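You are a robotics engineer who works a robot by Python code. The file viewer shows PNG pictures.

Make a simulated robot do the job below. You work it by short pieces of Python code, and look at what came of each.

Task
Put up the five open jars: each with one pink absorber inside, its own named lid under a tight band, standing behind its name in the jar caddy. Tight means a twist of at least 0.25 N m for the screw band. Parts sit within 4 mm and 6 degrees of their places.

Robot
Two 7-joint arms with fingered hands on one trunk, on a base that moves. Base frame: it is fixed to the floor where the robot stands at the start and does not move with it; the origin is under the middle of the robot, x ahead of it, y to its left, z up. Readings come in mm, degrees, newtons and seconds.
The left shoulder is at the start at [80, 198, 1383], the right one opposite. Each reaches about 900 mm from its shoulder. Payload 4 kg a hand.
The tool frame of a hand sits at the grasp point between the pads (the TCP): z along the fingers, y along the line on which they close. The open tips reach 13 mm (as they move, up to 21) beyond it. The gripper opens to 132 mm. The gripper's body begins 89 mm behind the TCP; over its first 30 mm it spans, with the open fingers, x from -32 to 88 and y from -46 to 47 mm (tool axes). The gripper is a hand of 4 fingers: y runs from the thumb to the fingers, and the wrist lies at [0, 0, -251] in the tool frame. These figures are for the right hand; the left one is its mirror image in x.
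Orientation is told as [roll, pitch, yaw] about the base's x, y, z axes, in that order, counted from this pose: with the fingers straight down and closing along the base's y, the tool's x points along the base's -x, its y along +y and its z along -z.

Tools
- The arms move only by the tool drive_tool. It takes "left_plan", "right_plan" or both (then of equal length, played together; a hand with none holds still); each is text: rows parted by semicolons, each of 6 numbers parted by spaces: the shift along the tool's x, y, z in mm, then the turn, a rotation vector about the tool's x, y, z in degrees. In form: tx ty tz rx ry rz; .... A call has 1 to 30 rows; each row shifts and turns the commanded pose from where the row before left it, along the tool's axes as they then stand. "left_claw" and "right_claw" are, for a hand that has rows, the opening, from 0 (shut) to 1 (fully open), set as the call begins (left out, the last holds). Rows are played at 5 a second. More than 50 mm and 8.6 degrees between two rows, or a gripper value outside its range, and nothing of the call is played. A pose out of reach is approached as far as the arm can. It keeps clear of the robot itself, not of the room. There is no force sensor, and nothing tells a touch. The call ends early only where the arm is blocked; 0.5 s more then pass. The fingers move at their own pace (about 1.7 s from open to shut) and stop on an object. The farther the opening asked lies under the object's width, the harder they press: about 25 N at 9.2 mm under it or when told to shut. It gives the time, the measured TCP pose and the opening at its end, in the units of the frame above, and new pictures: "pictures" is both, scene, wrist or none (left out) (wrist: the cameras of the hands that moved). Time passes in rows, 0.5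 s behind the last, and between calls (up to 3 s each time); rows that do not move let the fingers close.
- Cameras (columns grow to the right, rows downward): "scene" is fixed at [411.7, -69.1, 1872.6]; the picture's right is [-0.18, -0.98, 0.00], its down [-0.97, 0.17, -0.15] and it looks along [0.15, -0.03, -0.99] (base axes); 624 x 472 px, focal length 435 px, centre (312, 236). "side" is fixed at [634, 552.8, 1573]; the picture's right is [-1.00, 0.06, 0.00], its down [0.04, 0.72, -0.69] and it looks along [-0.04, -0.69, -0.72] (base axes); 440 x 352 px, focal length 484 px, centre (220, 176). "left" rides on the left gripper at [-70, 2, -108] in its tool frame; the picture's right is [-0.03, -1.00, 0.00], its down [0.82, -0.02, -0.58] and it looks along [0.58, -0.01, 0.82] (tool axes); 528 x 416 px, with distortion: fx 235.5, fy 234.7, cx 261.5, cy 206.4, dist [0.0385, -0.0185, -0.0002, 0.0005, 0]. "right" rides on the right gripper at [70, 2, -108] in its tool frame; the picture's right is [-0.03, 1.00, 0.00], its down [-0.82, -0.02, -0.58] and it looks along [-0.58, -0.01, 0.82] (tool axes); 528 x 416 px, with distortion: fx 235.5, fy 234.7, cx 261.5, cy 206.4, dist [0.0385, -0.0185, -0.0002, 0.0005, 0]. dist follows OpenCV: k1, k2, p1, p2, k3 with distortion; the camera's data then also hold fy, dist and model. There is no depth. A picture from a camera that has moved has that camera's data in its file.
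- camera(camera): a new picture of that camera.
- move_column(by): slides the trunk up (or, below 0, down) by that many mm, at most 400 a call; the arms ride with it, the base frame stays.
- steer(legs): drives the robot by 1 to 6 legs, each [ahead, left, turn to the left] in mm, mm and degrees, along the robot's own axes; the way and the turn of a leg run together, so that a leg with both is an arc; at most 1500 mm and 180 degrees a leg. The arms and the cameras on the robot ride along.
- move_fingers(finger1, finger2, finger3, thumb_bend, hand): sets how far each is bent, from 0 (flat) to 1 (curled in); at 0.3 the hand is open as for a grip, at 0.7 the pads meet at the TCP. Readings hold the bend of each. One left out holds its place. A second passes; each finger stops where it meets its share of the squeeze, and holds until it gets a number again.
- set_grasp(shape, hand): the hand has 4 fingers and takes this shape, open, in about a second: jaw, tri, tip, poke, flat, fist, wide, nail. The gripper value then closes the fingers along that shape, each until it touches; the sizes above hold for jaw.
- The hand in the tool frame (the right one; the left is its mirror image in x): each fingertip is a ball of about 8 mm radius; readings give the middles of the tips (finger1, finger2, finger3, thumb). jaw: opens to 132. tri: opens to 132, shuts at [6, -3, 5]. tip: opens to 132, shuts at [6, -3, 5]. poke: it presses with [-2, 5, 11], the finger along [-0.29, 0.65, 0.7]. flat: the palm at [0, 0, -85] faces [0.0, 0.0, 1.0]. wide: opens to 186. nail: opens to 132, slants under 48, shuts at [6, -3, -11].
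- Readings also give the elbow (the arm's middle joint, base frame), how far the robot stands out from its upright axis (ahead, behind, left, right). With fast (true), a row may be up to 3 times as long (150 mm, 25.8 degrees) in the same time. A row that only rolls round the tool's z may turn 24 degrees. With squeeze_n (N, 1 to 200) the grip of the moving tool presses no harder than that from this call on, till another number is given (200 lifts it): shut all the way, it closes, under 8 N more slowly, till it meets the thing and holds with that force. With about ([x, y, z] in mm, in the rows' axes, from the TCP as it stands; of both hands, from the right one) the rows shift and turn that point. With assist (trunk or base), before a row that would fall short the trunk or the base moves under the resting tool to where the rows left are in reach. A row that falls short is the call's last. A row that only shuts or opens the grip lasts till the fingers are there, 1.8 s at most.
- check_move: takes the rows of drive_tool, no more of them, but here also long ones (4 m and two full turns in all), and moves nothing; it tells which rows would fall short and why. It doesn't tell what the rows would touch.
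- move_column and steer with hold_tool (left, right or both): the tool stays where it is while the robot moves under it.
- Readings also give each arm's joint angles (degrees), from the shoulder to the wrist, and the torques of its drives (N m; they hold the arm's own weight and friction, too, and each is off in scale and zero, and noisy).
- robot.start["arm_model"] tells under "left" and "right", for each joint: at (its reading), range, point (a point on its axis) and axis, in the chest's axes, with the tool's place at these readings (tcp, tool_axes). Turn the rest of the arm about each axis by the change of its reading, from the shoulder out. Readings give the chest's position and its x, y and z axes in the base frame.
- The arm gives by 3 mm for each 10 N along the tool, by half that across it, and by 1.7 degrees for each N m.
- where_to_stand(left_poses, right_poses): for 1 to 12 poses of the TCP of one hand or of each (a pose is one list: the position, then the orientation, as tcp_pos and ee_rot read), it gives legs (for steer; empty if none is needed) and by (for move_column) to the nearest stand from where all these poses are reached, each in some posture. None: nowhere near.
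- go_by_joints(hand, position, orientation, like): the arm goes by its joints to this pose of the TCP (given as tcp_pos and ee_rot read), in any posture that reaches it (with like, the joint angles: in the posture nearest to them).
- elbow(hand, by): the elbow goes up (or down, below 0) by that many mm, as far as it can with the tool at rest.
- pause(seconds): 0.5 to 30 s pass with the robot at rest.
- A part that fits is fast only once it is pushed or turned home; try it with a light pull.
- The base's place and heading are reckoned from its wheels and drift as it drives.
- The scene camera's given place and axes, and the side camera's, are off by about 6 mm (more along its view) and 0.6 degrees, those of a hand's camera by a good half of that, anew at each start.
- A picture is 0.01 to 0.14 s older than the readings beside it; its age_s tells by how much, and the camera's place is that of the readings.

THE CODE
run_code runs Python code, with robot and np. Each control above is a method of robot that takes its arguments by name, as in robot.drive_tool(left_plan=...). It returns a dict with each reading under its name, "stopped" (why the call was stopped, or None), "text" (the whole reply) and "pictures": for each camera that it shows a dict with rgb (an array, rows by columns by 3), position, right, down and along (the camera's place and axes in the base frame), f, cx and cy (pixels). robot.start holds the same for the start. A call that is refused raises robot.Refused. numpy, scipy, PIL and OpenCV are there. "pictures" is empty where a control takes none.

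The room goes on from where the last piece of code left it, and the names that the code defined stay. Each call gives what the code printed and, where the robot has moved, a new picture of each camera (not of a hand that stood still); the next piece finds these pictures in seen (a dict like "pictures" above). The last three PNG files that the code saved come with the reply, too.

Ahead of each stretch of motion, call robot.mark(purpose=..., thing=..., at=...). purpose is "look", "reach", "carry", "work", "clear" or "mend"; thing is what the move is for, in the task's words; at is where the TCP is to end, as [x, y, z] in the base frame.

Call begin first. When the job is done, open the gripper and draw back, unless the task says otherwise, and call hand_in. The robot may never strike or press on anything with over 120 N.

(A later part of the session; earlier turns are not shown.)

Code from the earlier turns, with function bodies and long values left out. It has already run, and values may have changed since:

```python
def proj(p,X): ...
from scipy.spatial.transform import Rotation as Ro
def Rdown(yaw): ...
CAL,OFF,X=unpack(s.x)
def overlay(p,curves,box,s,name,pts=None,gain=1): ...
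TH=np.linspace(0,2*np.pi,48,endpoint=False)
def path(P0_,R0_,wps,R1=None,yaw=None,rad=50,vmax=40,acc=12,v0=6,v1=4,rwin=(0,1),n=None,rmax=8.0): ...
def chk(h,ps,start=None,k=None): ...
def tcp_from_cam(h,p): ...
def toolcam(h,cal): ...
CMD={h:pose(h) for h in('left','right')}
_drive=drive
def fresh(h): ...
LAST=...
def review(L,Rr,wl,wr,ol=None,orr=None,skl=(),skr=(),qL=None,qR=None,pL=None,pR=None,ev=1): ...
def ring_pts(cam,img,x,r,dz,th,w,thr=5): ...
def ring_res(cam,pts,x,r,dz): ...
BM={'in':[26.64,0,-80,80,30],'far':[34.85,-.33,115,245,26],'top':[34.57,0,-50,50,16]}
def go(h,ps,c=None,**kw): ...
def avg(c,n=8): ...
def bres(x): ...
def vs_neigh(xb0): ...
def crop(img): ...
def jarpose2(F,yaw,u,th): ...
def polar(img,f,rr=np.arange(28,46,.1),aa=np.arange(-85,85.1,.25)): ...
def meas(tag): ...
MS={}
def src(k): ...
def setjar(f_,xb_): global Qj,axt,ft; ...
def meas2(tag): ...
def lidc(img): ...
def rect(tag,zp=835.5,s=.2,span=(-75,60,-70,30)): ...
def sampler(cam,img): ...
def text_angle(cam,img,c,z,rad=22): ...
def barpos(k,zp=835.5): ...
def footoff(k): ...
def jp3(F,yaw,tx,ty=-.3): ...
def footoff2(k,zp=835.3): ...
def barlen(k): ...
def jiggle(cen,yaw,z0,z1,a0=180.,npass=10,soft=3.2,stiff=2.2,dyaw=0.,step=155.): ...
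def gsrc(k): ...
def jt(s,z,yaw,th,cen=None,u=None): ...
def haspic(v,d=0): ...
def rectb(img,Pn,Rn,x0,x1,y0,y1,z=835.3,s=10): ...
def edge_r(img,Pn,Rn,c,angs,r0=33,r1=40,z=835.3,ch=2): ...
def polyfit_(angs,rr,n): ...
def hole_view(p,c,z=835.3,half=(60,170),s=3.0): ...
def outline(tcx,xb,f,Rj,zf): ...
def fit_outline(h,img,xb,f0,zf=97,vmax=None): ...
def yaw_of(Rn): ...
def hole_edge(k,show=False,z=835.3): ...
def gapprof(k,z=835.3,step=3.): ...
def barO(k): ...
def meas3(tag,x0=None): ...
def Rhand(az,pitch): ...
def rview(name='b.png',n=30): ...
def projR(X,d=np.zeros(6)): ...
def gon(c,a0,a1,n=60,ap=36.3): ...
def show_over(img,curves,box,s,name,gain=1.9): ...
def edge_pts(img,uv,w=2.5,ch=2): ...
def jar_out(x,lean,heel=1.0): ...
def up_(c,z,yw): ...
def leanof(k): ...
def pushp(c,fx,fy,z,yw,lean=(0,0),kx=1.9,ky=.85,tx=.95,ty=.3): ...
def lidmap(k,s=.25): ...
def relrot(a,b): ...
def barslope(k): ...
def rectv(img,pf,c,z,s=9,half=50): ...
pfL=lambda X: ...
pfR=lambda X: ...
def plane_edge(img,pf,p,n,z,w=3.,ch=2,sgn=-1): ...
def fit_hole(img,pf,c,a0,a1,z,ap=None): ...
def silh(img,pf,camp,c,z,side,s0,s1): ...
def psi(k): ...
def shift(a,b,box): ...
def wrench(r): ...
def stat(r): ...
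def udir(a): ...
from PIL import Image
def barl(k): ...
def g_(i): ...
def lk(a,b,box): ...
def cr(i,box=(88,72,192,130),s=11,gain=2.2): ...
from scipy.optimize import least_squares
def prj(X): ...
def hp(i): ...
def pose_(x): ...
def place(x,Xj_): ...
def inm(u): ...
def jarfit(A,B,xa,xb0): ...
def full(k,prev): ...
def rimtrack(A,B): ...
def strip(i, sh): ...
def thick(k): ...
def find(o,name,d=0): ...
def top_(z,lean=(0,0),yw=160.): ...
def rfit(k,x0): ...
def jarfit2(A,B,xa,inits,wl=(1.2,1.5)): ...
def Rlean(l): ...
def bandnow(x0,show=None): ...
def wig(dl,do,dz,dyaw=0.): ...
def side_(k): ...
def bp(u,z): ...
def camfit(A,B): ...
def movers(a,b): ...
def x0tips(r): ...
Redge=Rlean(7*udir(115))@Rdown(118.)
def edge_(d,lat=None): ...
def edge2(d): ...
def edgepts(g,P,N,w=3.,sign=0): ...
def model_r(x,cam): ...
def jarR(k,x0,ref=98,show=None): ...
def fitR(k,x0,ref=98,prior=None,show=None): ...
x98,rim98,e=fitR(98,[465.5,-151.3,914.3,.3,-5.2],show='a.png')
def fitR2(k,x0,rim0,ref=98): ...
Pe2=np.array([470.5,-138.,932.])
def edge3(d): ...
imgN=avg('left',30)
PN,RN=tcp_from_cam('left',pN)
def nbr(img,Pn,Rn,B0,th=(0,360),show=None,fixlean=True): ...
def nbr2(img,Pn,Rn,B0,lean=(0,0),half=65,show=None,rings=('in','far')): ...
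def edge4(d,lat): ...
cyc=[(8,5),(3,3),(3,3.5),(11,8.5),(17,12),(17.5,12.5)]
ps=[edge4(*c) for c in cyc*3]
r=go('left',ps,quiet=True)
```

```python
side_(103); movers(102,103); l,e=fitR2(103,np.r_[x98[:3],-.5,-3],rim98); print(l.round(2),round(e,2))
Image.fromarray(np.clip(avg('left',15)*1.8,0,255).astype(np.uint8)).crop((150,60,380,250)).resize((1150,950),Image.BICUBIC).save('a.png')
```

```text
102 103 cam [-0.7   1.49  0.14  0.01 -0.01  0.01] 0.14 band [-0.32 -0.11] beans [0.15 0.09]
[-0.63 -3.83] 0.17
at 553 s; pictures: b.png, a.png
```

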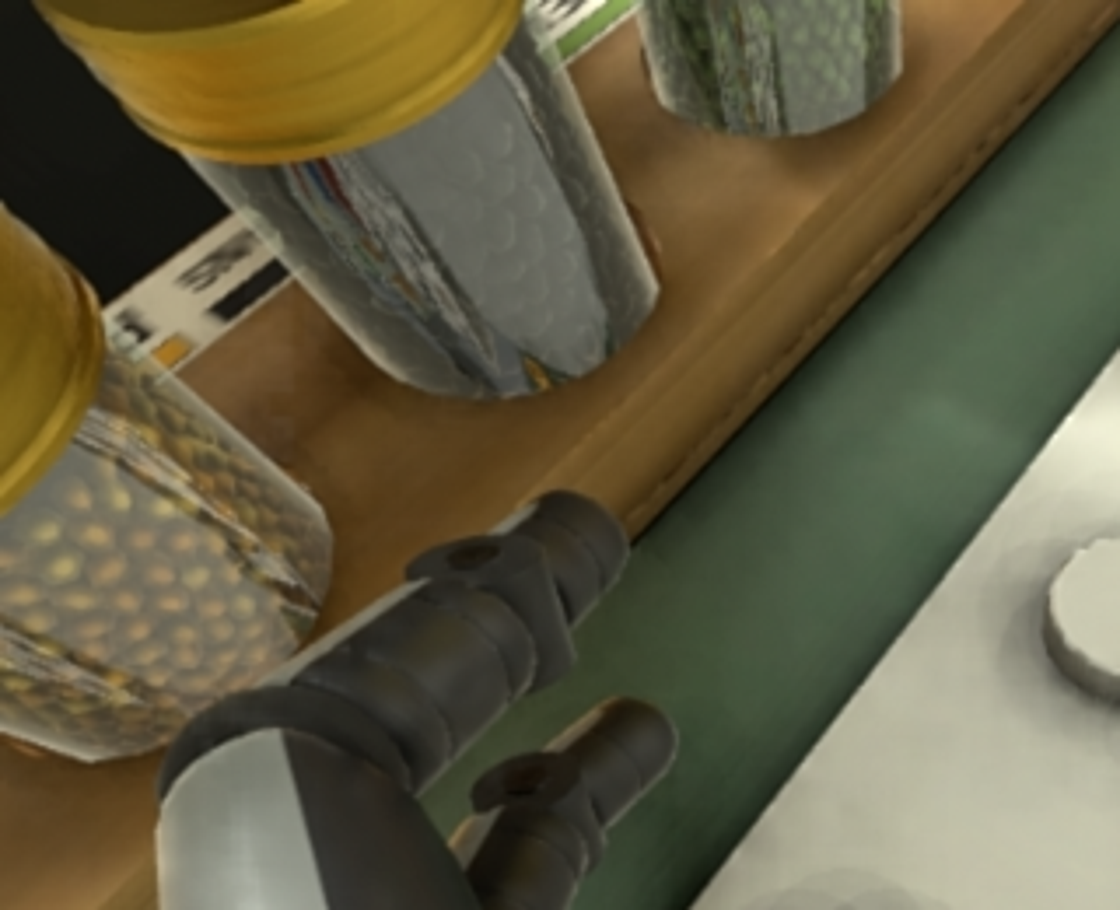

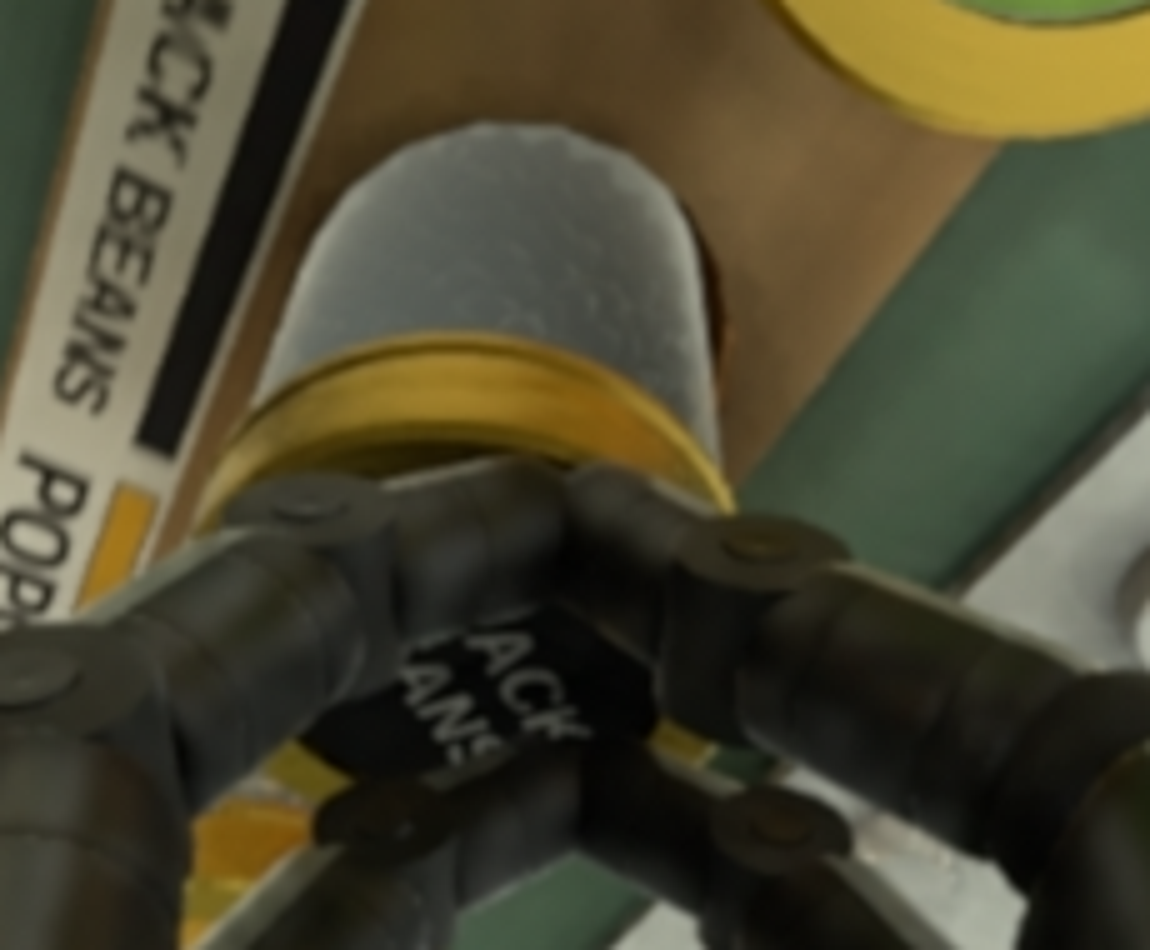

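```python
print(np.abs(Rhand(125,33)-CMD['right'][1]).max(), r['right_joint angles'], r['left_joint angles'])
print([ (j['range']) for j in robot.start['arm_model']['left']['joints']] if 'joints' in robot.start['arm_model']['left'] else robot.start['arm_model']['left'].keys())
for az_,pt in [(180,45),(170,45),(160,45),(170,55),(160,60),(180,60)]:
    Rr=Rhand(az_,pt); Pr_=np.array([502.,-301,843])-Rr@np.array([-18,0,5.])
    ps=path(*CMD['right'],[np.array([590,-280,890.]),Pr_-Rr[:,2]*25,Pr_],R1=Rr,rad=20,rwin=(0,.75))+[(Pr_-[0,0,18],Rr)]
    print(az_,pt,Pr_.round(0),end=' '); t=chk('right',ps)
```

```text
0.29403153293039697 [-0.1, 2.2, 70.0, 1.5, 98.9, -138.1, 18.3] [-37.5, -51.7, 67.1, 106.1, 66.2, -150.9, -50.2]
dict_keys(['at', 'range', 'point', 'axis', 'slides', 'tcp', 'tool_axes'])
180 45 [ 493. -301.  859.] right 12 1 right hand would fall short: row 4, 5, 6, 7, 8 (row 4: joint 4, 6 at its end (1 is at the shoulder); short by 23.0 mm and 8.0 degrees; the last pose is in reach with the trunk moved by 50.0 mm; with assist the robot looks for a place from which the rows are in reach)
170 45 [ 493. -299.  859.] right 11 1 right hand would fall short: row 4, 5, 6, 7 (row 4: joint 4, 6 at its end (1 is at the shoulder); short by 26.0 mm and 7.0 degrees; another posture of the arm reaches the last pose; with assist the robot looks for a place from which the rows are in reach)
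160 45 [ 493. -298.  859.] right 10 1 right hand would fall short: row 4, 5, 6 (row 4: joint 4, 6 at its end (1 is at the shoulder); short by 27.0 mm and 6.0 degrees; another posture of the arm reaches the last pose; with assist the robot looks for a place from which the rows are in reach)
170 55 [ 496. -300.  861.] right 10 1 right hand would fall short: row 3, 4, 5, 6 (row 3: joint 4, 6 at its end (1 is at the shoulder); short by 17.0 mm and 5.0 degrees; the last pose is in reach with the trunk moved by 100.0 mm; with assist the robot looks for a place from which the rows are in reach)
160 60 [ 498. -299.  861.] right 9 1 right hand would fall short: row 3, 4, 5, 6 (row 3: joint 4, 6 at its end (1 is at the shoulder); short by 22.0 mm and 5.0 degrees; the last pose is in reach with the trunk moved by 100.0 mm; with assist the robot looks for a place from which the rows are in reach)
180 60 [ 497. -301.  861.] right 11 1 right hand would fall short: row 3, 4, 5, 6, 7 (row 3: joint 4, 6 at its end (1 is at the shoulder); short by 17.0 mm and 7.0 degrees; the last pose is in reach with the trunk moved by 100.0 mm; with assist the robot looks for a place from which the rows are in reach)
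at 553 s; pictures: scene, side
```

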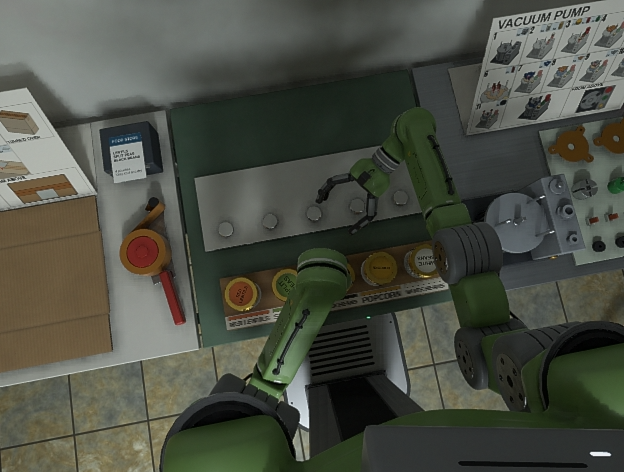

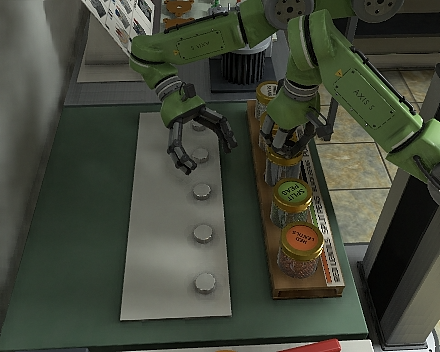

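```python
Wc=np.array([463.8,-354.4,908.])
for az_,pt in [(125,45),(125,30),(125,15),(105,30),(105,15),(90,25),(90,10),(70,15)]:
    Rr=Rhand(az_,pt); Pr_=Wc+[0,0,7]-Rr@np.array([-18,0,5.])
    ps=path(*CMD['right'],[np.array([585,-260,950.]),Pr_+[0,0,22],Pr_+[0,0,8]],R1=Rr,rad=30,rwin=(0,.85))+[(Pr_-[0,0,18],Rr)]
    print(az_,pt,Pr_.round(0),end=' '); t=chk('right',ps)
print(robot.start['arm_model']['right']['range'],robot.start['arm_model']['left']['range'])
```

```text
125 45 [ 459. -347.  931.] right 11 1 right hand would fall short: row 4, 5, 6, 7, 8, 9 (row 4: joint 3, 4, 6 at its end (1 is at the shoulder); short by 6.0 mm and 0.0 degrees; no clear posture reaches the last pose from here; it does with the base -141.0 mm ahead and -141.0 to the left; with assist the robot looks for a place from which the rows are in reach)
125 30 [ 456. -344.  928.] right 11 1 right hand would fall short: row 4, 5, 6, 7, 8, 9 (row 4: joint 3, 6 at its end (1 is at the shoulder); short by 8.0 mm and 1.0 degrees; no clear posture reaches the last pose from here; it does with the base -71.0 mm ahead and -71.0 to the left; it does with the tool turned by [-25.0, -17.0, 0.0] degrees about the base axes; with assist the robot looks for a place from which the rows are in reach)
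125 15 [ 455. -341.  924.] right 11 1 right hand would fall short: row 4, 5, 6, 7, 8, 9 (row 4: joint 3, 6 at its end (1 is at the shoulder); short by 7.0 mm and 1.0 degrees; the last pose is in reach with the trunk moved by 100.0 mm; with assist the robot looks for a place from which the rows are in reach)
105 30 [ 460. -342.  928.] right 11 1 right hand would fall short: row 5, 6, 7, 8, 9 (row 5: joint 3, 6 at its end (1 is at the shoulder); short by 30.0 mm and 4.0 degrees; the last pose is in reach with the trunk moved by 100.0 mm; with assist the robot looks for a place from which the rows are in reach)
105 15 [ 460. -339.  924.] right 11 1 right hand would fall short: row 5, 6, 8, 9, 10 (row 5: joint 3, 6 at its end (1 is at the shoulder); short by 26.0 mm and 5.0 degrees; the last pose is in reach with the trunk moved by 100.0 mm; with assist the robot looks for a place from which the rows are in reach)
90 25 [ 464. -340.  927.] right 11 1 right hand would fall short: row 5, 6, 7, 8, 9 (row 5: the arm would meet the robot's body; short by 18.0 mm and 4.0 degrees; the last pose is in reach with the trunk moved by 100.0 mm; with assist the robot looks for a place from which the rows are in reach)
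90 10 [ 464. -338.  923.] right 12 1 right hand would fall short: row 10, 11 (row 10: the arm would meet the robot's body; short by 4.0 mm and 0.0 degrees; the last pose is in reach with the trunk moved by 50.0 mm; with assist the robot looks for a place from which the rows are in reach)
70 15 [ 469. -339.  924.] right 13 1 right hand would fall short: row 6, 7, 8, 9, 10, 11 (row 6: the arm would meet the robot's body; short by 24.0 mm and 8.0 degrees; no clear posture reaches the last pose from here; it does with the base -71.0 mm ahead and -71.0 to the left; it does with the tool turned by [-13.0, -6.0, -3.0] degrees about the base axes; with assist the robot looks for a place from which the rows are in reach)
[[-107.0, 107.0], [-66.0, 124.0], [-26.0, 95.0], [2.0, 147.0], [-164.0, 164.0], [-164.0, 164.0], [-172.0, 172.0]] [[-107.0, 107.0], [-66.0, 124.0], [-26.0, 95.0], [2.0, 147.0], [-164.0, 164.0], [-164.0, 164.0], [-172.0, 172.0]]
at 553 s; pictures: scene, side
```

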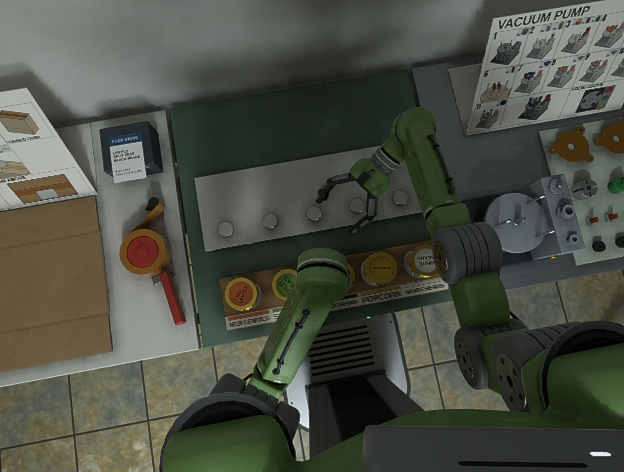

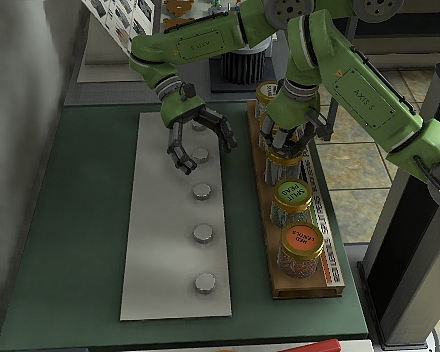

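```python
import inspect
from PIL import Image
for c in ['scene','side','right']:
    r=robot.camera(camera=c)
    im=r['pictures'][c]['rgb']
    Image.fromarray(im).resize((im.shape[1]*2,im.shape[0]*2),Image.LANCZOS).save(f'/tmp/now_{c}.png')
print(r['text'][:3000])
```

```text
taken
at 553 s; pictures: now_scene.png, now_side.png, now_right.png
```

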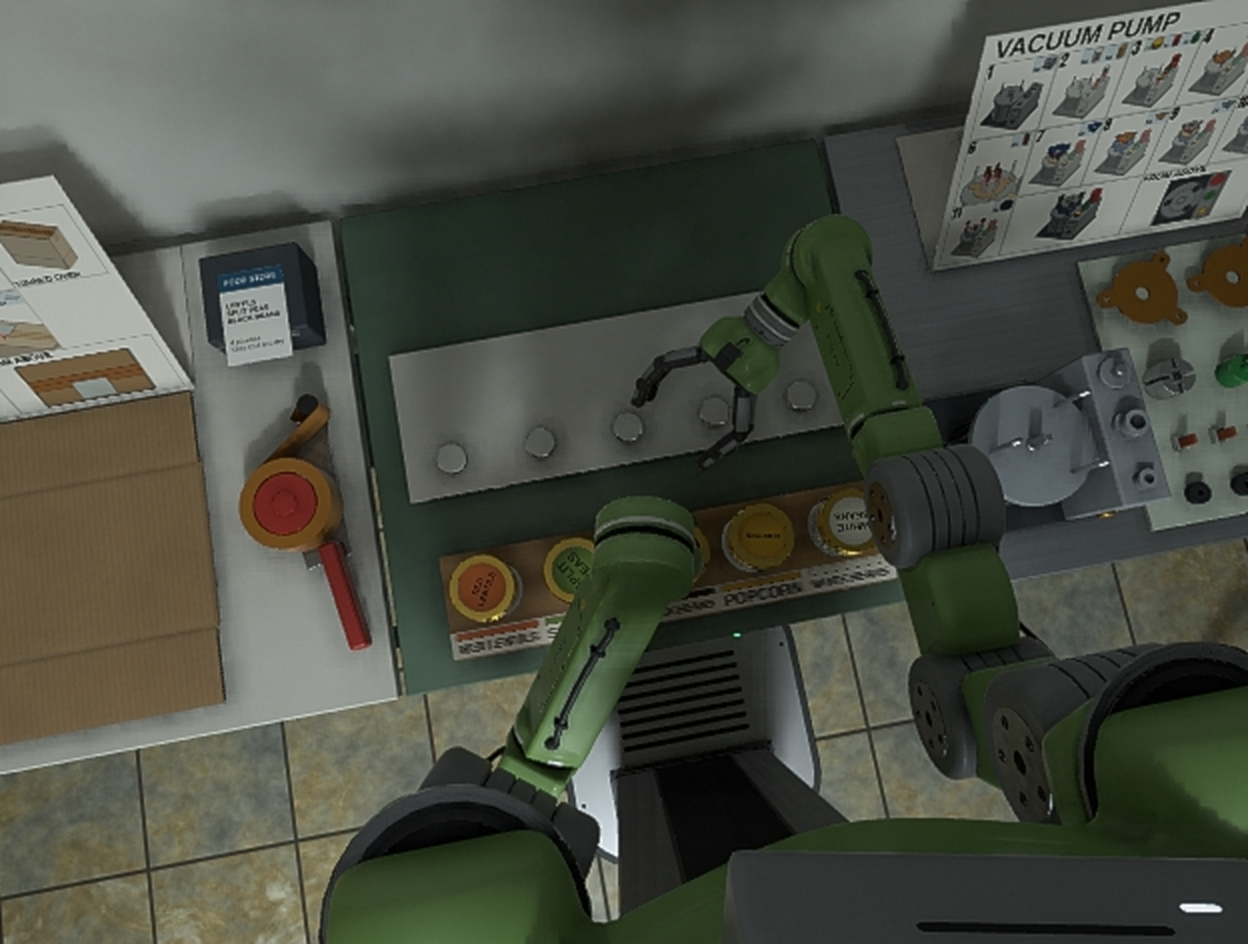

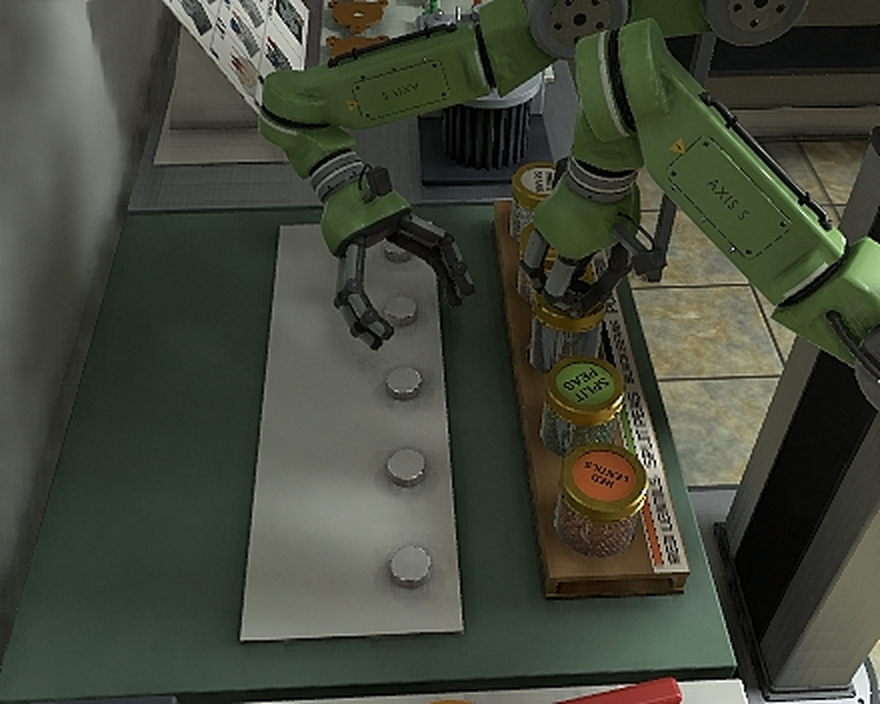

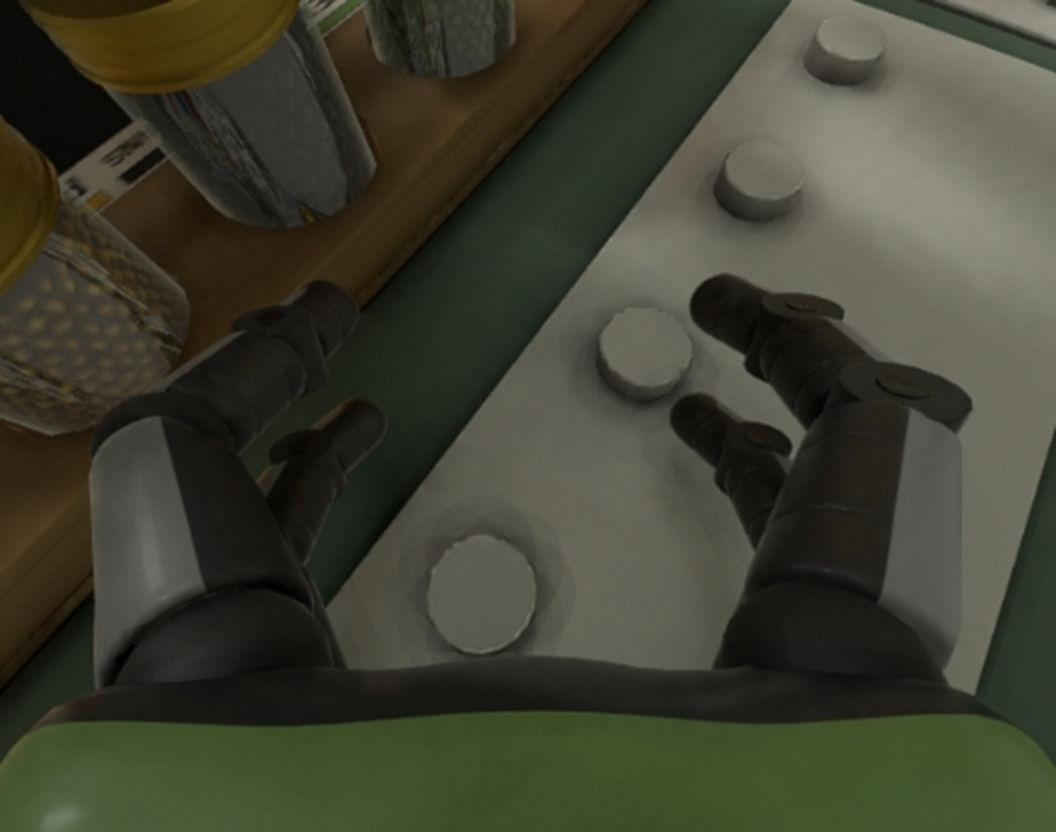

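```python
print(CMD['left'][0], Pe2)
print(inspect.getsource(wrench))
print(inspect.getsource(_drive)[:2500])
side_(104); print(fitR2(104,np.r_[x98[:3],-.6,-3.8],rim98))
```

```text
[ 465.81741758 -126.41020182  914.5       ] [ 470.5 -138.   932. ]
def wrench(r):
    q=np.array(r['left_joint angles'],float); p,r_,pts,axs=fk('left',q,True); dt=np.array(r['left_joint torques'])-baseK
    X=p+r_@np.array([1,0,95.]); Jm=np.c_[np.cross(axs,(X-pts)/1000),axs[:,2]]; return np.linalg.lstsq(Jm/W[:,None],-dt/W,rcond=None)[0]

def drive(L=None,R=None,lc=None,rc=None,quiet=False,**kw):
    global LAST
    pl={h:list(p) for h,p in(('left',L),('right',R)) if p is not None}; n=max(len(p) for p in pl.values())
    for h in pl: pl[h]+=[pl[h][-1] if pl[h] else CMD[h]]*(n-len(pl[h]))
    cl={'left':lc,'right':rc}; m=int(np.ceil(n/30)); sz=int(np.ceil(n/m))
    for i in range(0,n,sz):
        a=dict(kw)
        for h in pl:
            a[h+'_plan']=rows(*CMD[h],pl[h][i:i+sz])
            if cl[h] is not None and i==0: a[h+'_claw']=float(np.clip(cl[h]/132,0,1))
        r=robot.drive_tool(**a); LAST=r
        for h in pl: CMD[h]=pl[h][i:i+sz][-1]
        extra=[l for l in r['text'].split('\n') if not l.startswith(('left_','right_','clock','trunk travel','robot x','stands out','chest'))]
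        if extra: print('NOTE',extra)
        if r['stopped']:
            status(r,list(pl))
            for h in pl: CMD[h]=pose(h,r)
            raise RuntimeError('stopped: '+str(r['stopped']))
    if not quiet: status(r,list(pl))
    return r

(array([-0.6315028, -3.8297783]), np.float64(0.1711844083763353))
at 553 s; pictures: b.png
```

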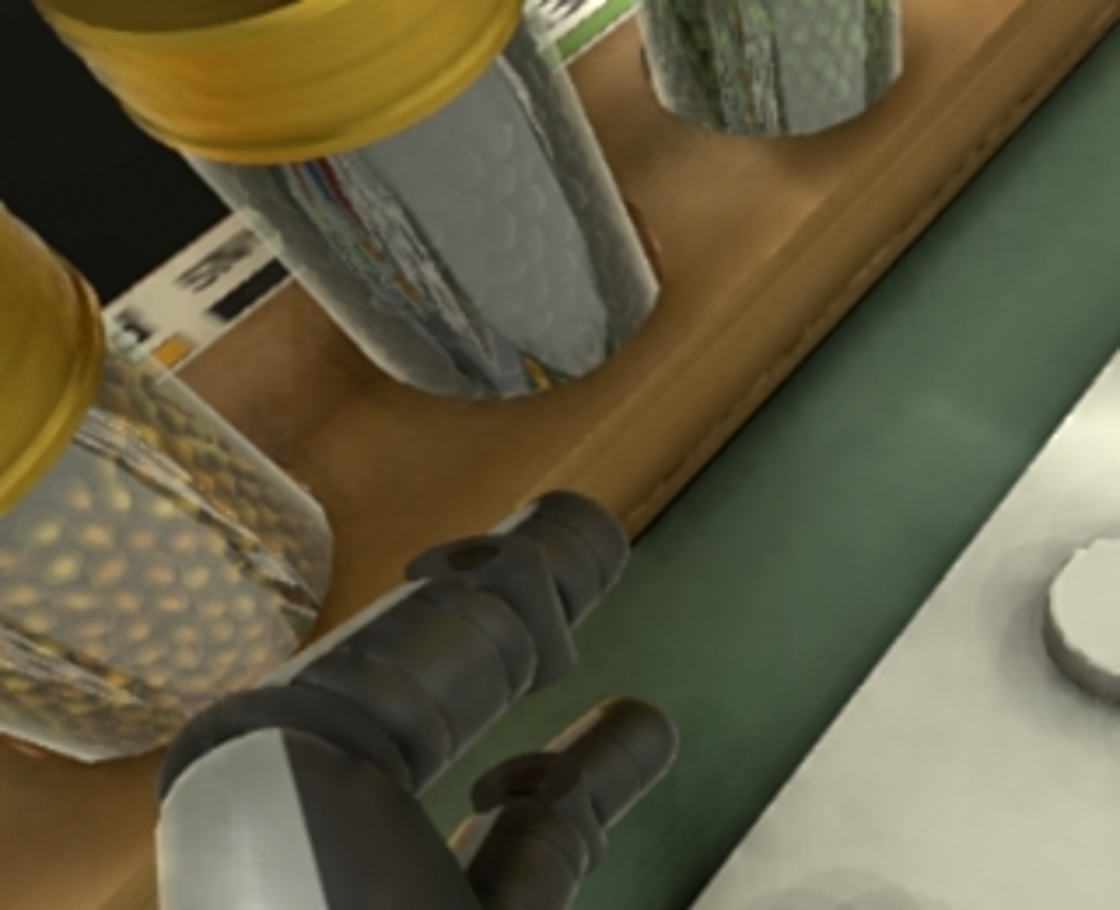

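```python
robot.mark(purpose='mend',thing='black beans jar: press its high rim down and toward upright',at=[470,-132,930])
p0=CMD['left'][0].copy(); p1=np.array([470.0,-119.5,916.3])
ps=[(p0+(p1-p0)*s,Redge) for s in (.25,.5,.75,1,1)]
r=go('left',ps,quiet=True); stat(r); print(r['left_tcp_pos'], np.linalg.norm(np.array(r['left_tcp_pos'])-p1))
side_(105); print(fitR2(105,np.r_[x98[:3],-.6,-3.8],rim98))
print(movers(104,105))
```

```text
t 553.8 F [-4.8  1.7 27.6] Mz -0.14 z 925.7 ez 9.4 twist 0.13 yaw 117.3
[469.0, -121.1, 925.7] 9.587491851365595
(array([-0.56717186, -4.03379262]), np.float64(0.19605538131178588))
104 105 cam [ 0.97 -2.5  -0.38  0.01  0.   -0.05] 0.21 band [ 0.12 -0.07] beans [-0.4  -0.14]
None
at 554 s; pictures: scene, left, side, b.png
```

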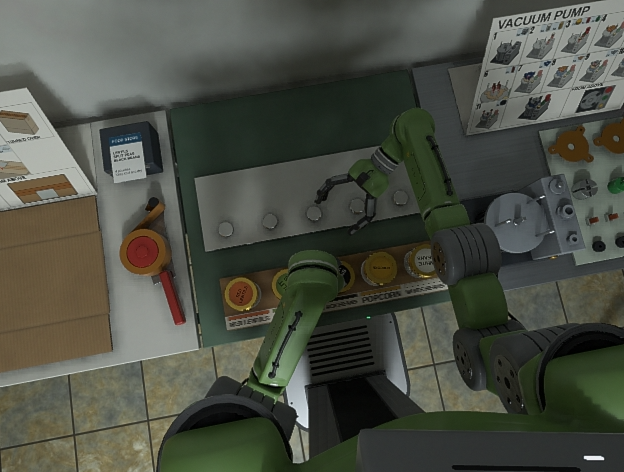

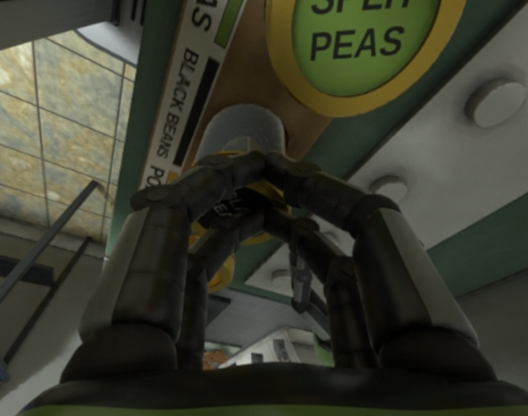

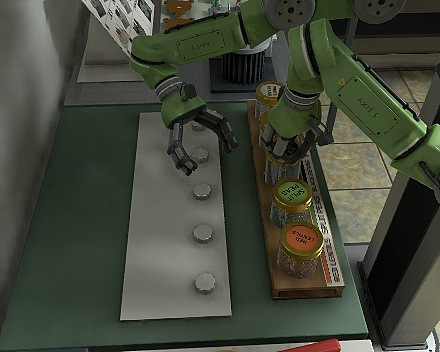

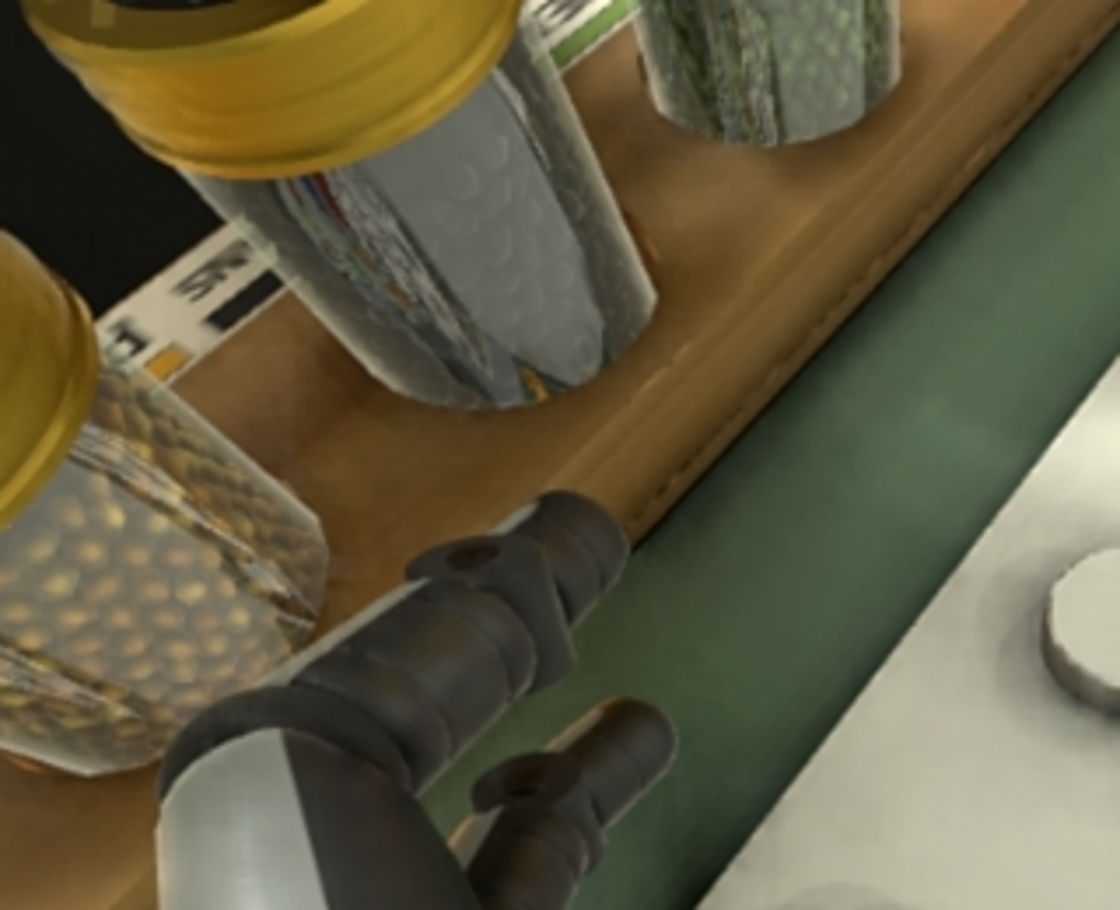

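```python
def Redg(az,t=7): return Rlean(t*udir(az))@Rdown(az)
print(np.round(Redge,3)); print(np.round(Rlean(7*udir(115))@Rdown(118),3))
print(Pe2+Redge@np.array([-18,0,5.]))
Kc=np.array([462.5,-151.5])
def Pedge(az,rr=28,t=7):
    Rr=Redg(az,t); return np.r_[Kc+rr*udir(az),924.85]-Rr@np.array([-18,0,5.]),Rr
for az in (82,90,100):
    Pn,Rn=Pedge(az)
    ps=path(*CMD['left'],[np.array([469,-121,938.]),Pn+[0,0,6],Pn+[0,0,-18]],R1=Rn,rad=5,vmax=10,rwin=(.3,.65))
    print(az,Pn,len(ps)); t=chk('left',ps)
print(LAST['left_joint angles'])
print([ (j['range']) for j in robot.start['arm_model']['left']['joints']] if 'joints' in robot.start['arm_model']['left'] else robot.start['arm_model']['left'].keys())
```

```text
[[ 0.466 -0.883  0.052]
 [-0.876 -0.469 -0.11 ]
 [ 0.122  0.006 -0.993]]
[[ 0.466 -0.883  0.052]
 [-0.876 -0.469 -0.11 ]
 [ 0.122  0.006 -0.993]]
[ 462.3636576  -122.78063101  924.84662738]
82 [ 463.99520844 -140.86103917  932.00637894] 9
left 9 1 every row is in reach
90 [ 462.5        -140.75648401  932.00637894] 8
left 8 1 every row is in reach
100 [ 460.63440803 -140.91970216  932.00637894] 7
left 7 1 every row is in reach
[-34.9, -51.8, 64.7, 107.9, 66.2, -149.9, -53.9]
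dict_keys(['at', 'range', 'point', 'axis', 'slides', 'tcp', 'tool_axes'])
at 554 s; pictures: scene, side
```

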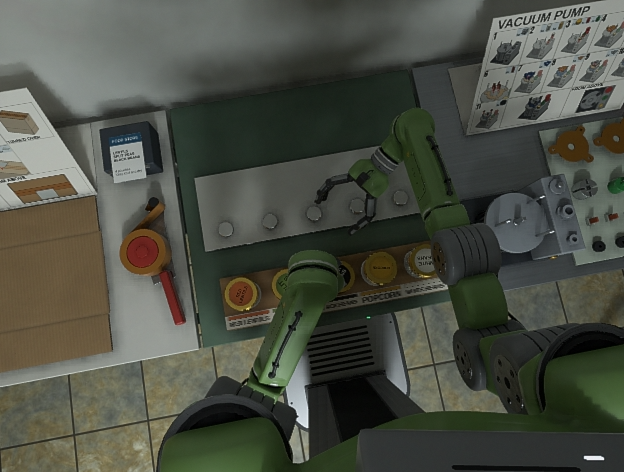

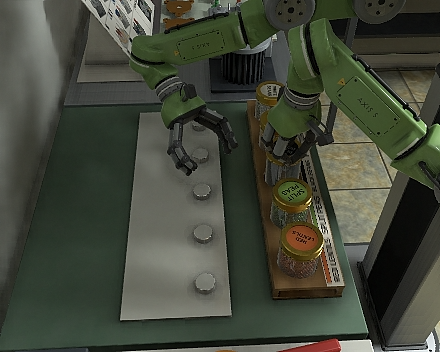

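```python
Pe3,Re3=Pedge(82)
ps=[(np.array([469.5,-120.5,927.]),Redge),(np.array([469.3,-121,937.]),Redge)]
ps+=path(ps[-1][0],Redge,[Pe3+[0,0,6]],R1=Re3,vmax=10,rmax=8.2)
ps+=[(Pe3+[0,0,2.5],Re3)]
print(len(ps)); chk('left',ps)
review(ps,None,0,88)
```

```text
8
left 8 1 every row is in reach
0 L [470, -120, 927] [-35, -52, 68, 105, 67, -152, -52] ('cG', 18) | R [615, -185, 866] [0, 4, 67, 2, 99, -138, 19] ('tray', 32) | LR 99
1 L [469, -121, 937] [-35, -54, 71, 104, 69, -154, -50] ('cG', 24) | R [615, -185, 866] [0, 4, 67, 2, 99, -138, 19] ('tray', 32) | LR 104
2 L [468, -125, 937] [-35, -53, 71, 103, 71, -156, -55] ('cG', 28) | R [615, -185, 866] [0, 4, 67, 2, 99, -138, 19] ('tray', 32) | LR 102
3 L [467, -129, 937] [-36, -52, 71, 103, 74, -158, -60] ('cG', 31) | R [615, -185, 866] [0, 4, 67, 2, 99, -138, 19] ('tray', 32) | LR 101
4 L [466, -133, 938] [-36, -51, 71, 102, 76, -160, -64] ('cG', 35) | R [615, -185, 866] [0, 4, 67, 2, 99, -138, 19] ('tray', 32) | LR 101
5 L [465, -137, 938] [-36, -50, 71, 100, 79, -162, -69] ('cG', 39) | R [615, -185, 866] [0, 4, 67, 2, 99, -138, 19] ('tray', 32) | LR 102
6 L [464, -141, 938] [-37, -49, 72, 99, 81, -164, -73] ('cG', 42) | R [615, -185, 866] [0, 4, 67, 2, 99, -138, 19] ('tray', 32) | LR 103
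7 L [464, -141, 935] [-37, -49, 70, 100, 81, -164, -74] ('cG', 40) | R [615, -185, 866] [0, 4, 67, 2, 99, -138, 19] ('tray', 32) | LR 101
at 554 s; pictures: scene, side
```

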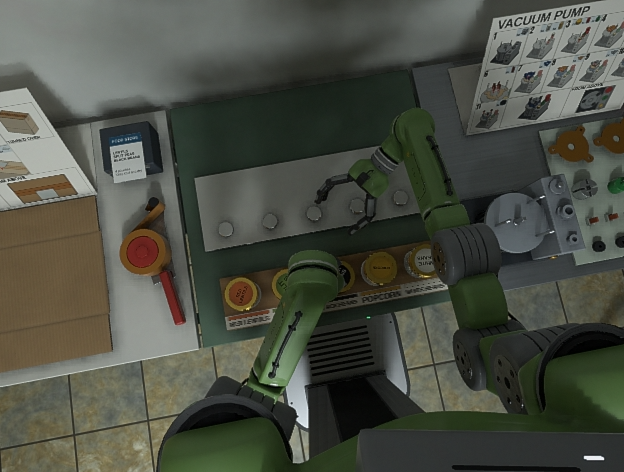

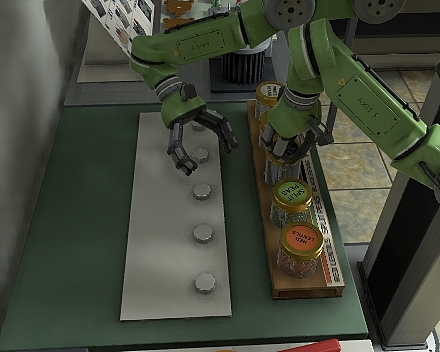

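```python
print(robot.start['arm_model']['left']['range'])
robot.mark(purpose='mend',thing='black beans jar: set the fingertips on its high rim again',at=Pe3.round().tolist())
r=go('left',ps,quiet=True); stat(r); print(r['left_tcp_pos'],r['left_joint angles'],r['left_ee_rot'])
side_(106); print(fitR2(106,np.r_[x98[:3],-.6,-3.8],rim98))
pl=fresh('left'); Image.fromarray(np.clip(pl['rgb']*1.6,0,255).astype(np.uint8)).crop((130,60,400,300)).resize((1080,960),Image.BICUBIC).save('a.png')
print({k:v for k,v in r.items() if 'tip' in k and 'left' in k})
```

```text
[[-107.0, 107.0], [-66.0, 124.0], [-26.0, 95.0], [2.0, 147.0], [-164.0, 164.0], [-164.0, 164.0], [-172.0, 172.0]]
   t 556.1 F [-0.6  1.3  7.3] Mz 0.02 z 933.6 ez -0.9 twist -0.01 yaw 81.8
[465.3, -138.8, 933.6] [-37.0, -49.8, 69.5, 102.0, 78.4, -160.7, -76.2] [-0.5, 7.6, 81.8]
Traceback (most recent call last):
  File "code577", line 2, in fitR2
    cam=jarR(k,x0,ref); g=RV[k]; l=np.array(x0[3:5],float)
  File "code575", line 15, in jarR
    p,f,e=camfit(RV[ref],RV[k]) if k!=ref else (np.zeros(6),None,0)
          ~~~~~~^^^^^^^^^^^^^^^
  File "code560", line 7, in camfit
    X.append(bp(((b[0]+b[2])/2,(b[1]+b[3])/2),z)); D.append(lk(A,B,b))
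             ~~^^^^^^^^^^^^^^^^^^^^^^^^^^^^^^^^^
  File "code560", line 2, in bp
    n=cv2.undistortPoints(np.array([[u]],float),Kc,Dc)[0,0]; d=Rc_.T@np.r_[n,1]; return Pc_+d*(z-Pc_[2])/d[2]
      ~~~~~~~~~~~~~~~~~~~^^^^^^^^^^^^^^^^^^^^^^^^^^^^^
cv2.error: OpenCV(4.12.0) /io/opencv/modules/calib3d/src/undistort.dispatch.cpp:354: error: (-215:Assertion failed) CV_IS_MAT(_cameraMatrix) && _cameraMatrix->rows == 3 && _cameraMatrix->cols == 3 in function 'cvUndistortPointsInternal'
at 556 s; pictures: scene, left, side, b.png
```

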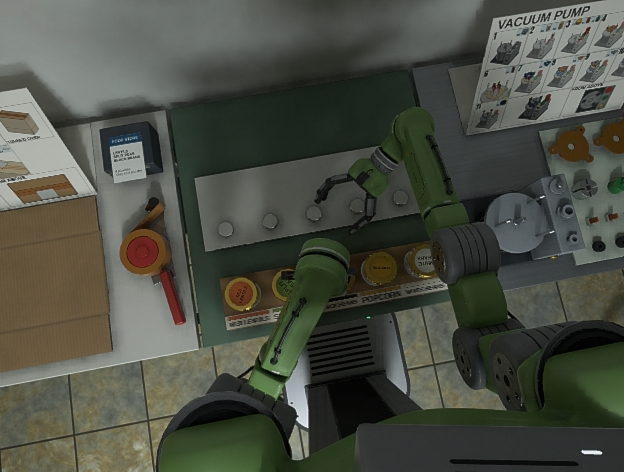

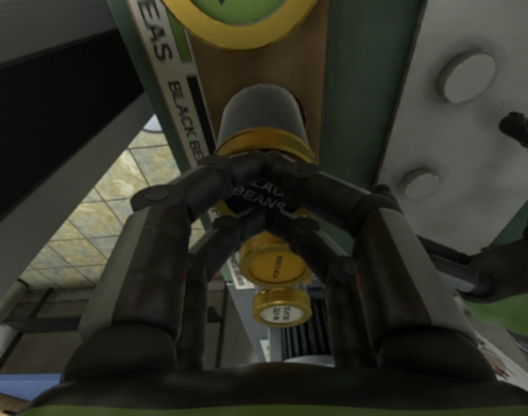

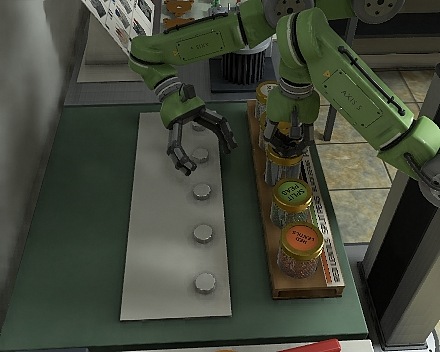

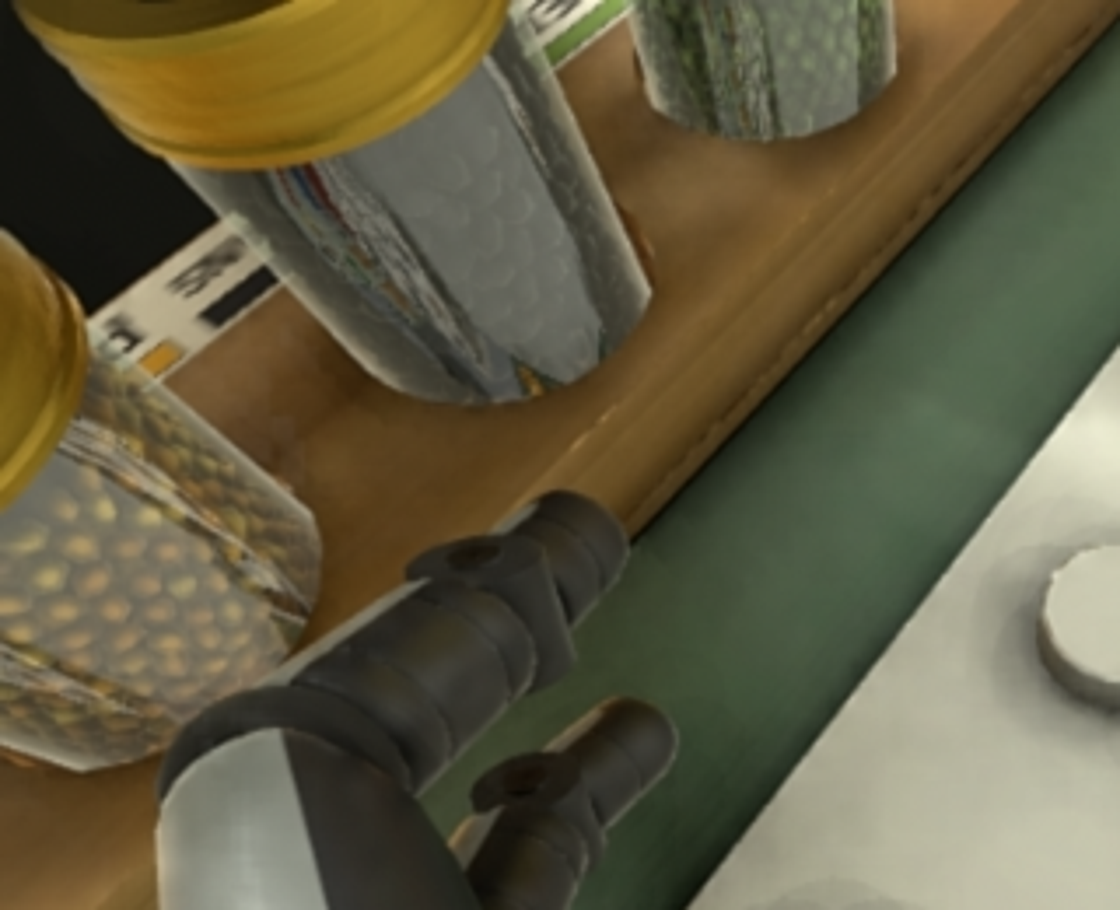

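```python
KCEN=np.array([462.5,-151.5]); Kc=np.array([[235.5,0,261.5],[0,234.7,206.4],[0,0,1.]])
def Pedge(az,rr=28,t=7):
    Rr=Redg(az,t); return np.r_[KCEN+rr*udir(az),924.85]-Rr@np.array([-18,0,5.]),Rr
print(fitR2(104,np.r_[x98[:3],-.6,-3.8],rim98),fitR2(106,np.r_[x98[:3],-.6,-3.8],rim98))
pl=fresh('left'); Image.fromarray(np.clip(pl['rgb']*1.8,0,255).astype(np.uint8)).crop((160,60,370,260)).resize((1050,1000),Image.BICUBIC).save('a.png')
print({k:v for k,v in LAST.items() if ('tip' in k or 'fing' in k) and 'left' in k})
print(tcp_from_cam('left',pl))
```

```text
(array([-0.6315028, -3.8297783]), np.float64(0.1711844083763353)) (array([-1.00547394, -3.9112851 ]), np.float64(0.21947676707289507))
{'left_fingertips': [[-18.2, 7.6, 4.4], [18.1, 4.6, 5.5], [17.5, -4.1, 5.5], [-18.4, -1.7, 3.9]]}
(array([ 463.41160721, -139.52295144,  933.83256598]), array([[-0.14193993, -0.98984964, -0.00863238],
       [-0.98143862,  0.14190335, -0.12998557],
       [ 0.12995084, -0.00999778, -0.99151841]]))
at 556 s; pictures: a.png
```

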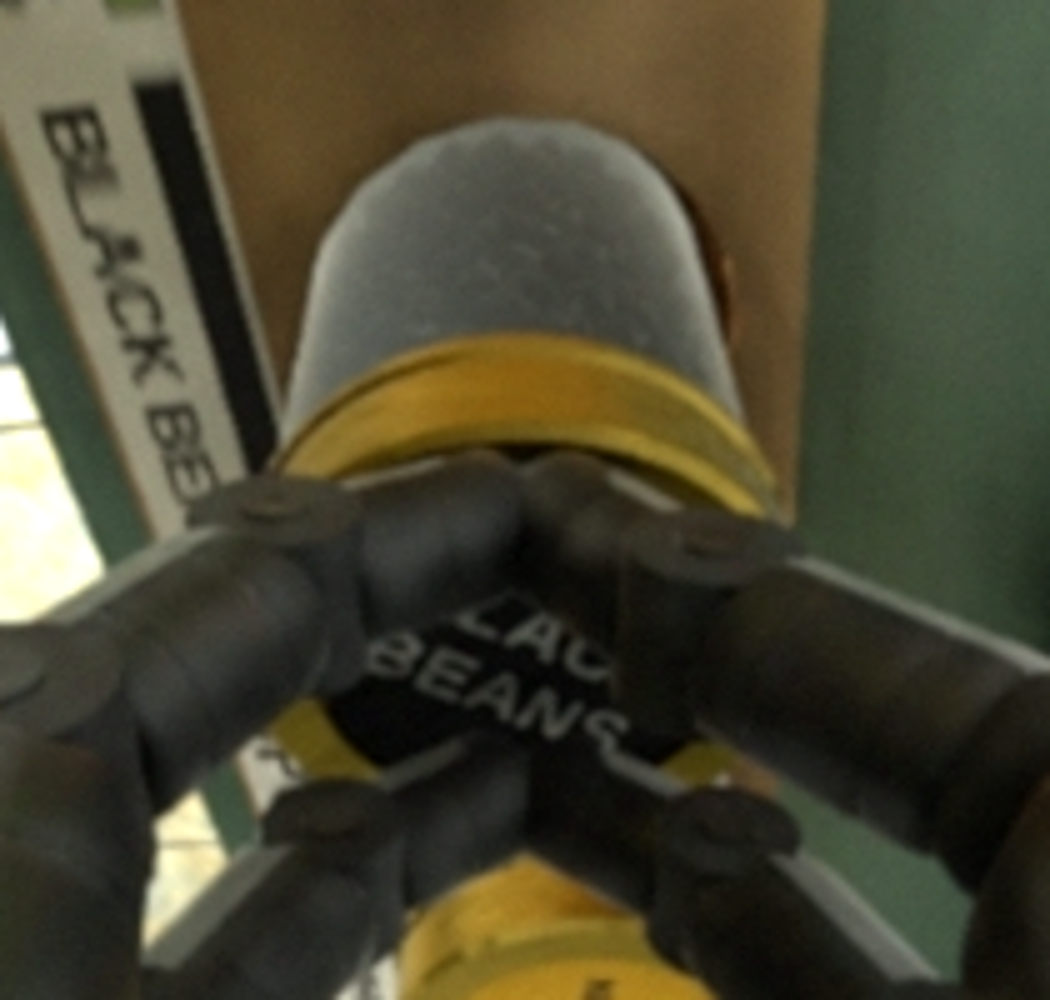

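```python
img=avg('left',20); p0=fresh('left'); Pn,Rn=tcp_from_cam('left',p0)
print(Pn, BM)
tcm=toolcam('left',CAL); tcm['rgb']=img
def inT(B): return (np.array(B)-Pn)@Rn
def circ(B,lean,r_,dz=0):
    return inT(np.array(B)+np.c_[r_*np.cos(TH),r_*np.sin(TH),0*TH+dz]@Rlean(lean).T)
cs=[]
for B,l in (((462.5,-151.5,912),(-.8,-3.9)),((462.9,-39.3,909.5),(0,0)),((463.3,-249.5,909.5),(0,0)),((463.6,-354.4,909.5),(0,0))):
    cs+=[circ(B,l,26.6),circ(B,l,34.85)]
cs+=[circ((463.1,-144.5,834.5),(0,0),35)]
overlay(tcm,cs,(150,0,380,340),4,'a.png',None,2.0)
```

```text
[ 463.41160721 -139.52295144  933.83256598] {'in': [26.64, 0, -80, 80, 30], 'far': [34.85, -0.33, 115, 245, 26], 'top': [34.57, 0, -50, 50, 16]}
at 556 s; pictures: a.png
```

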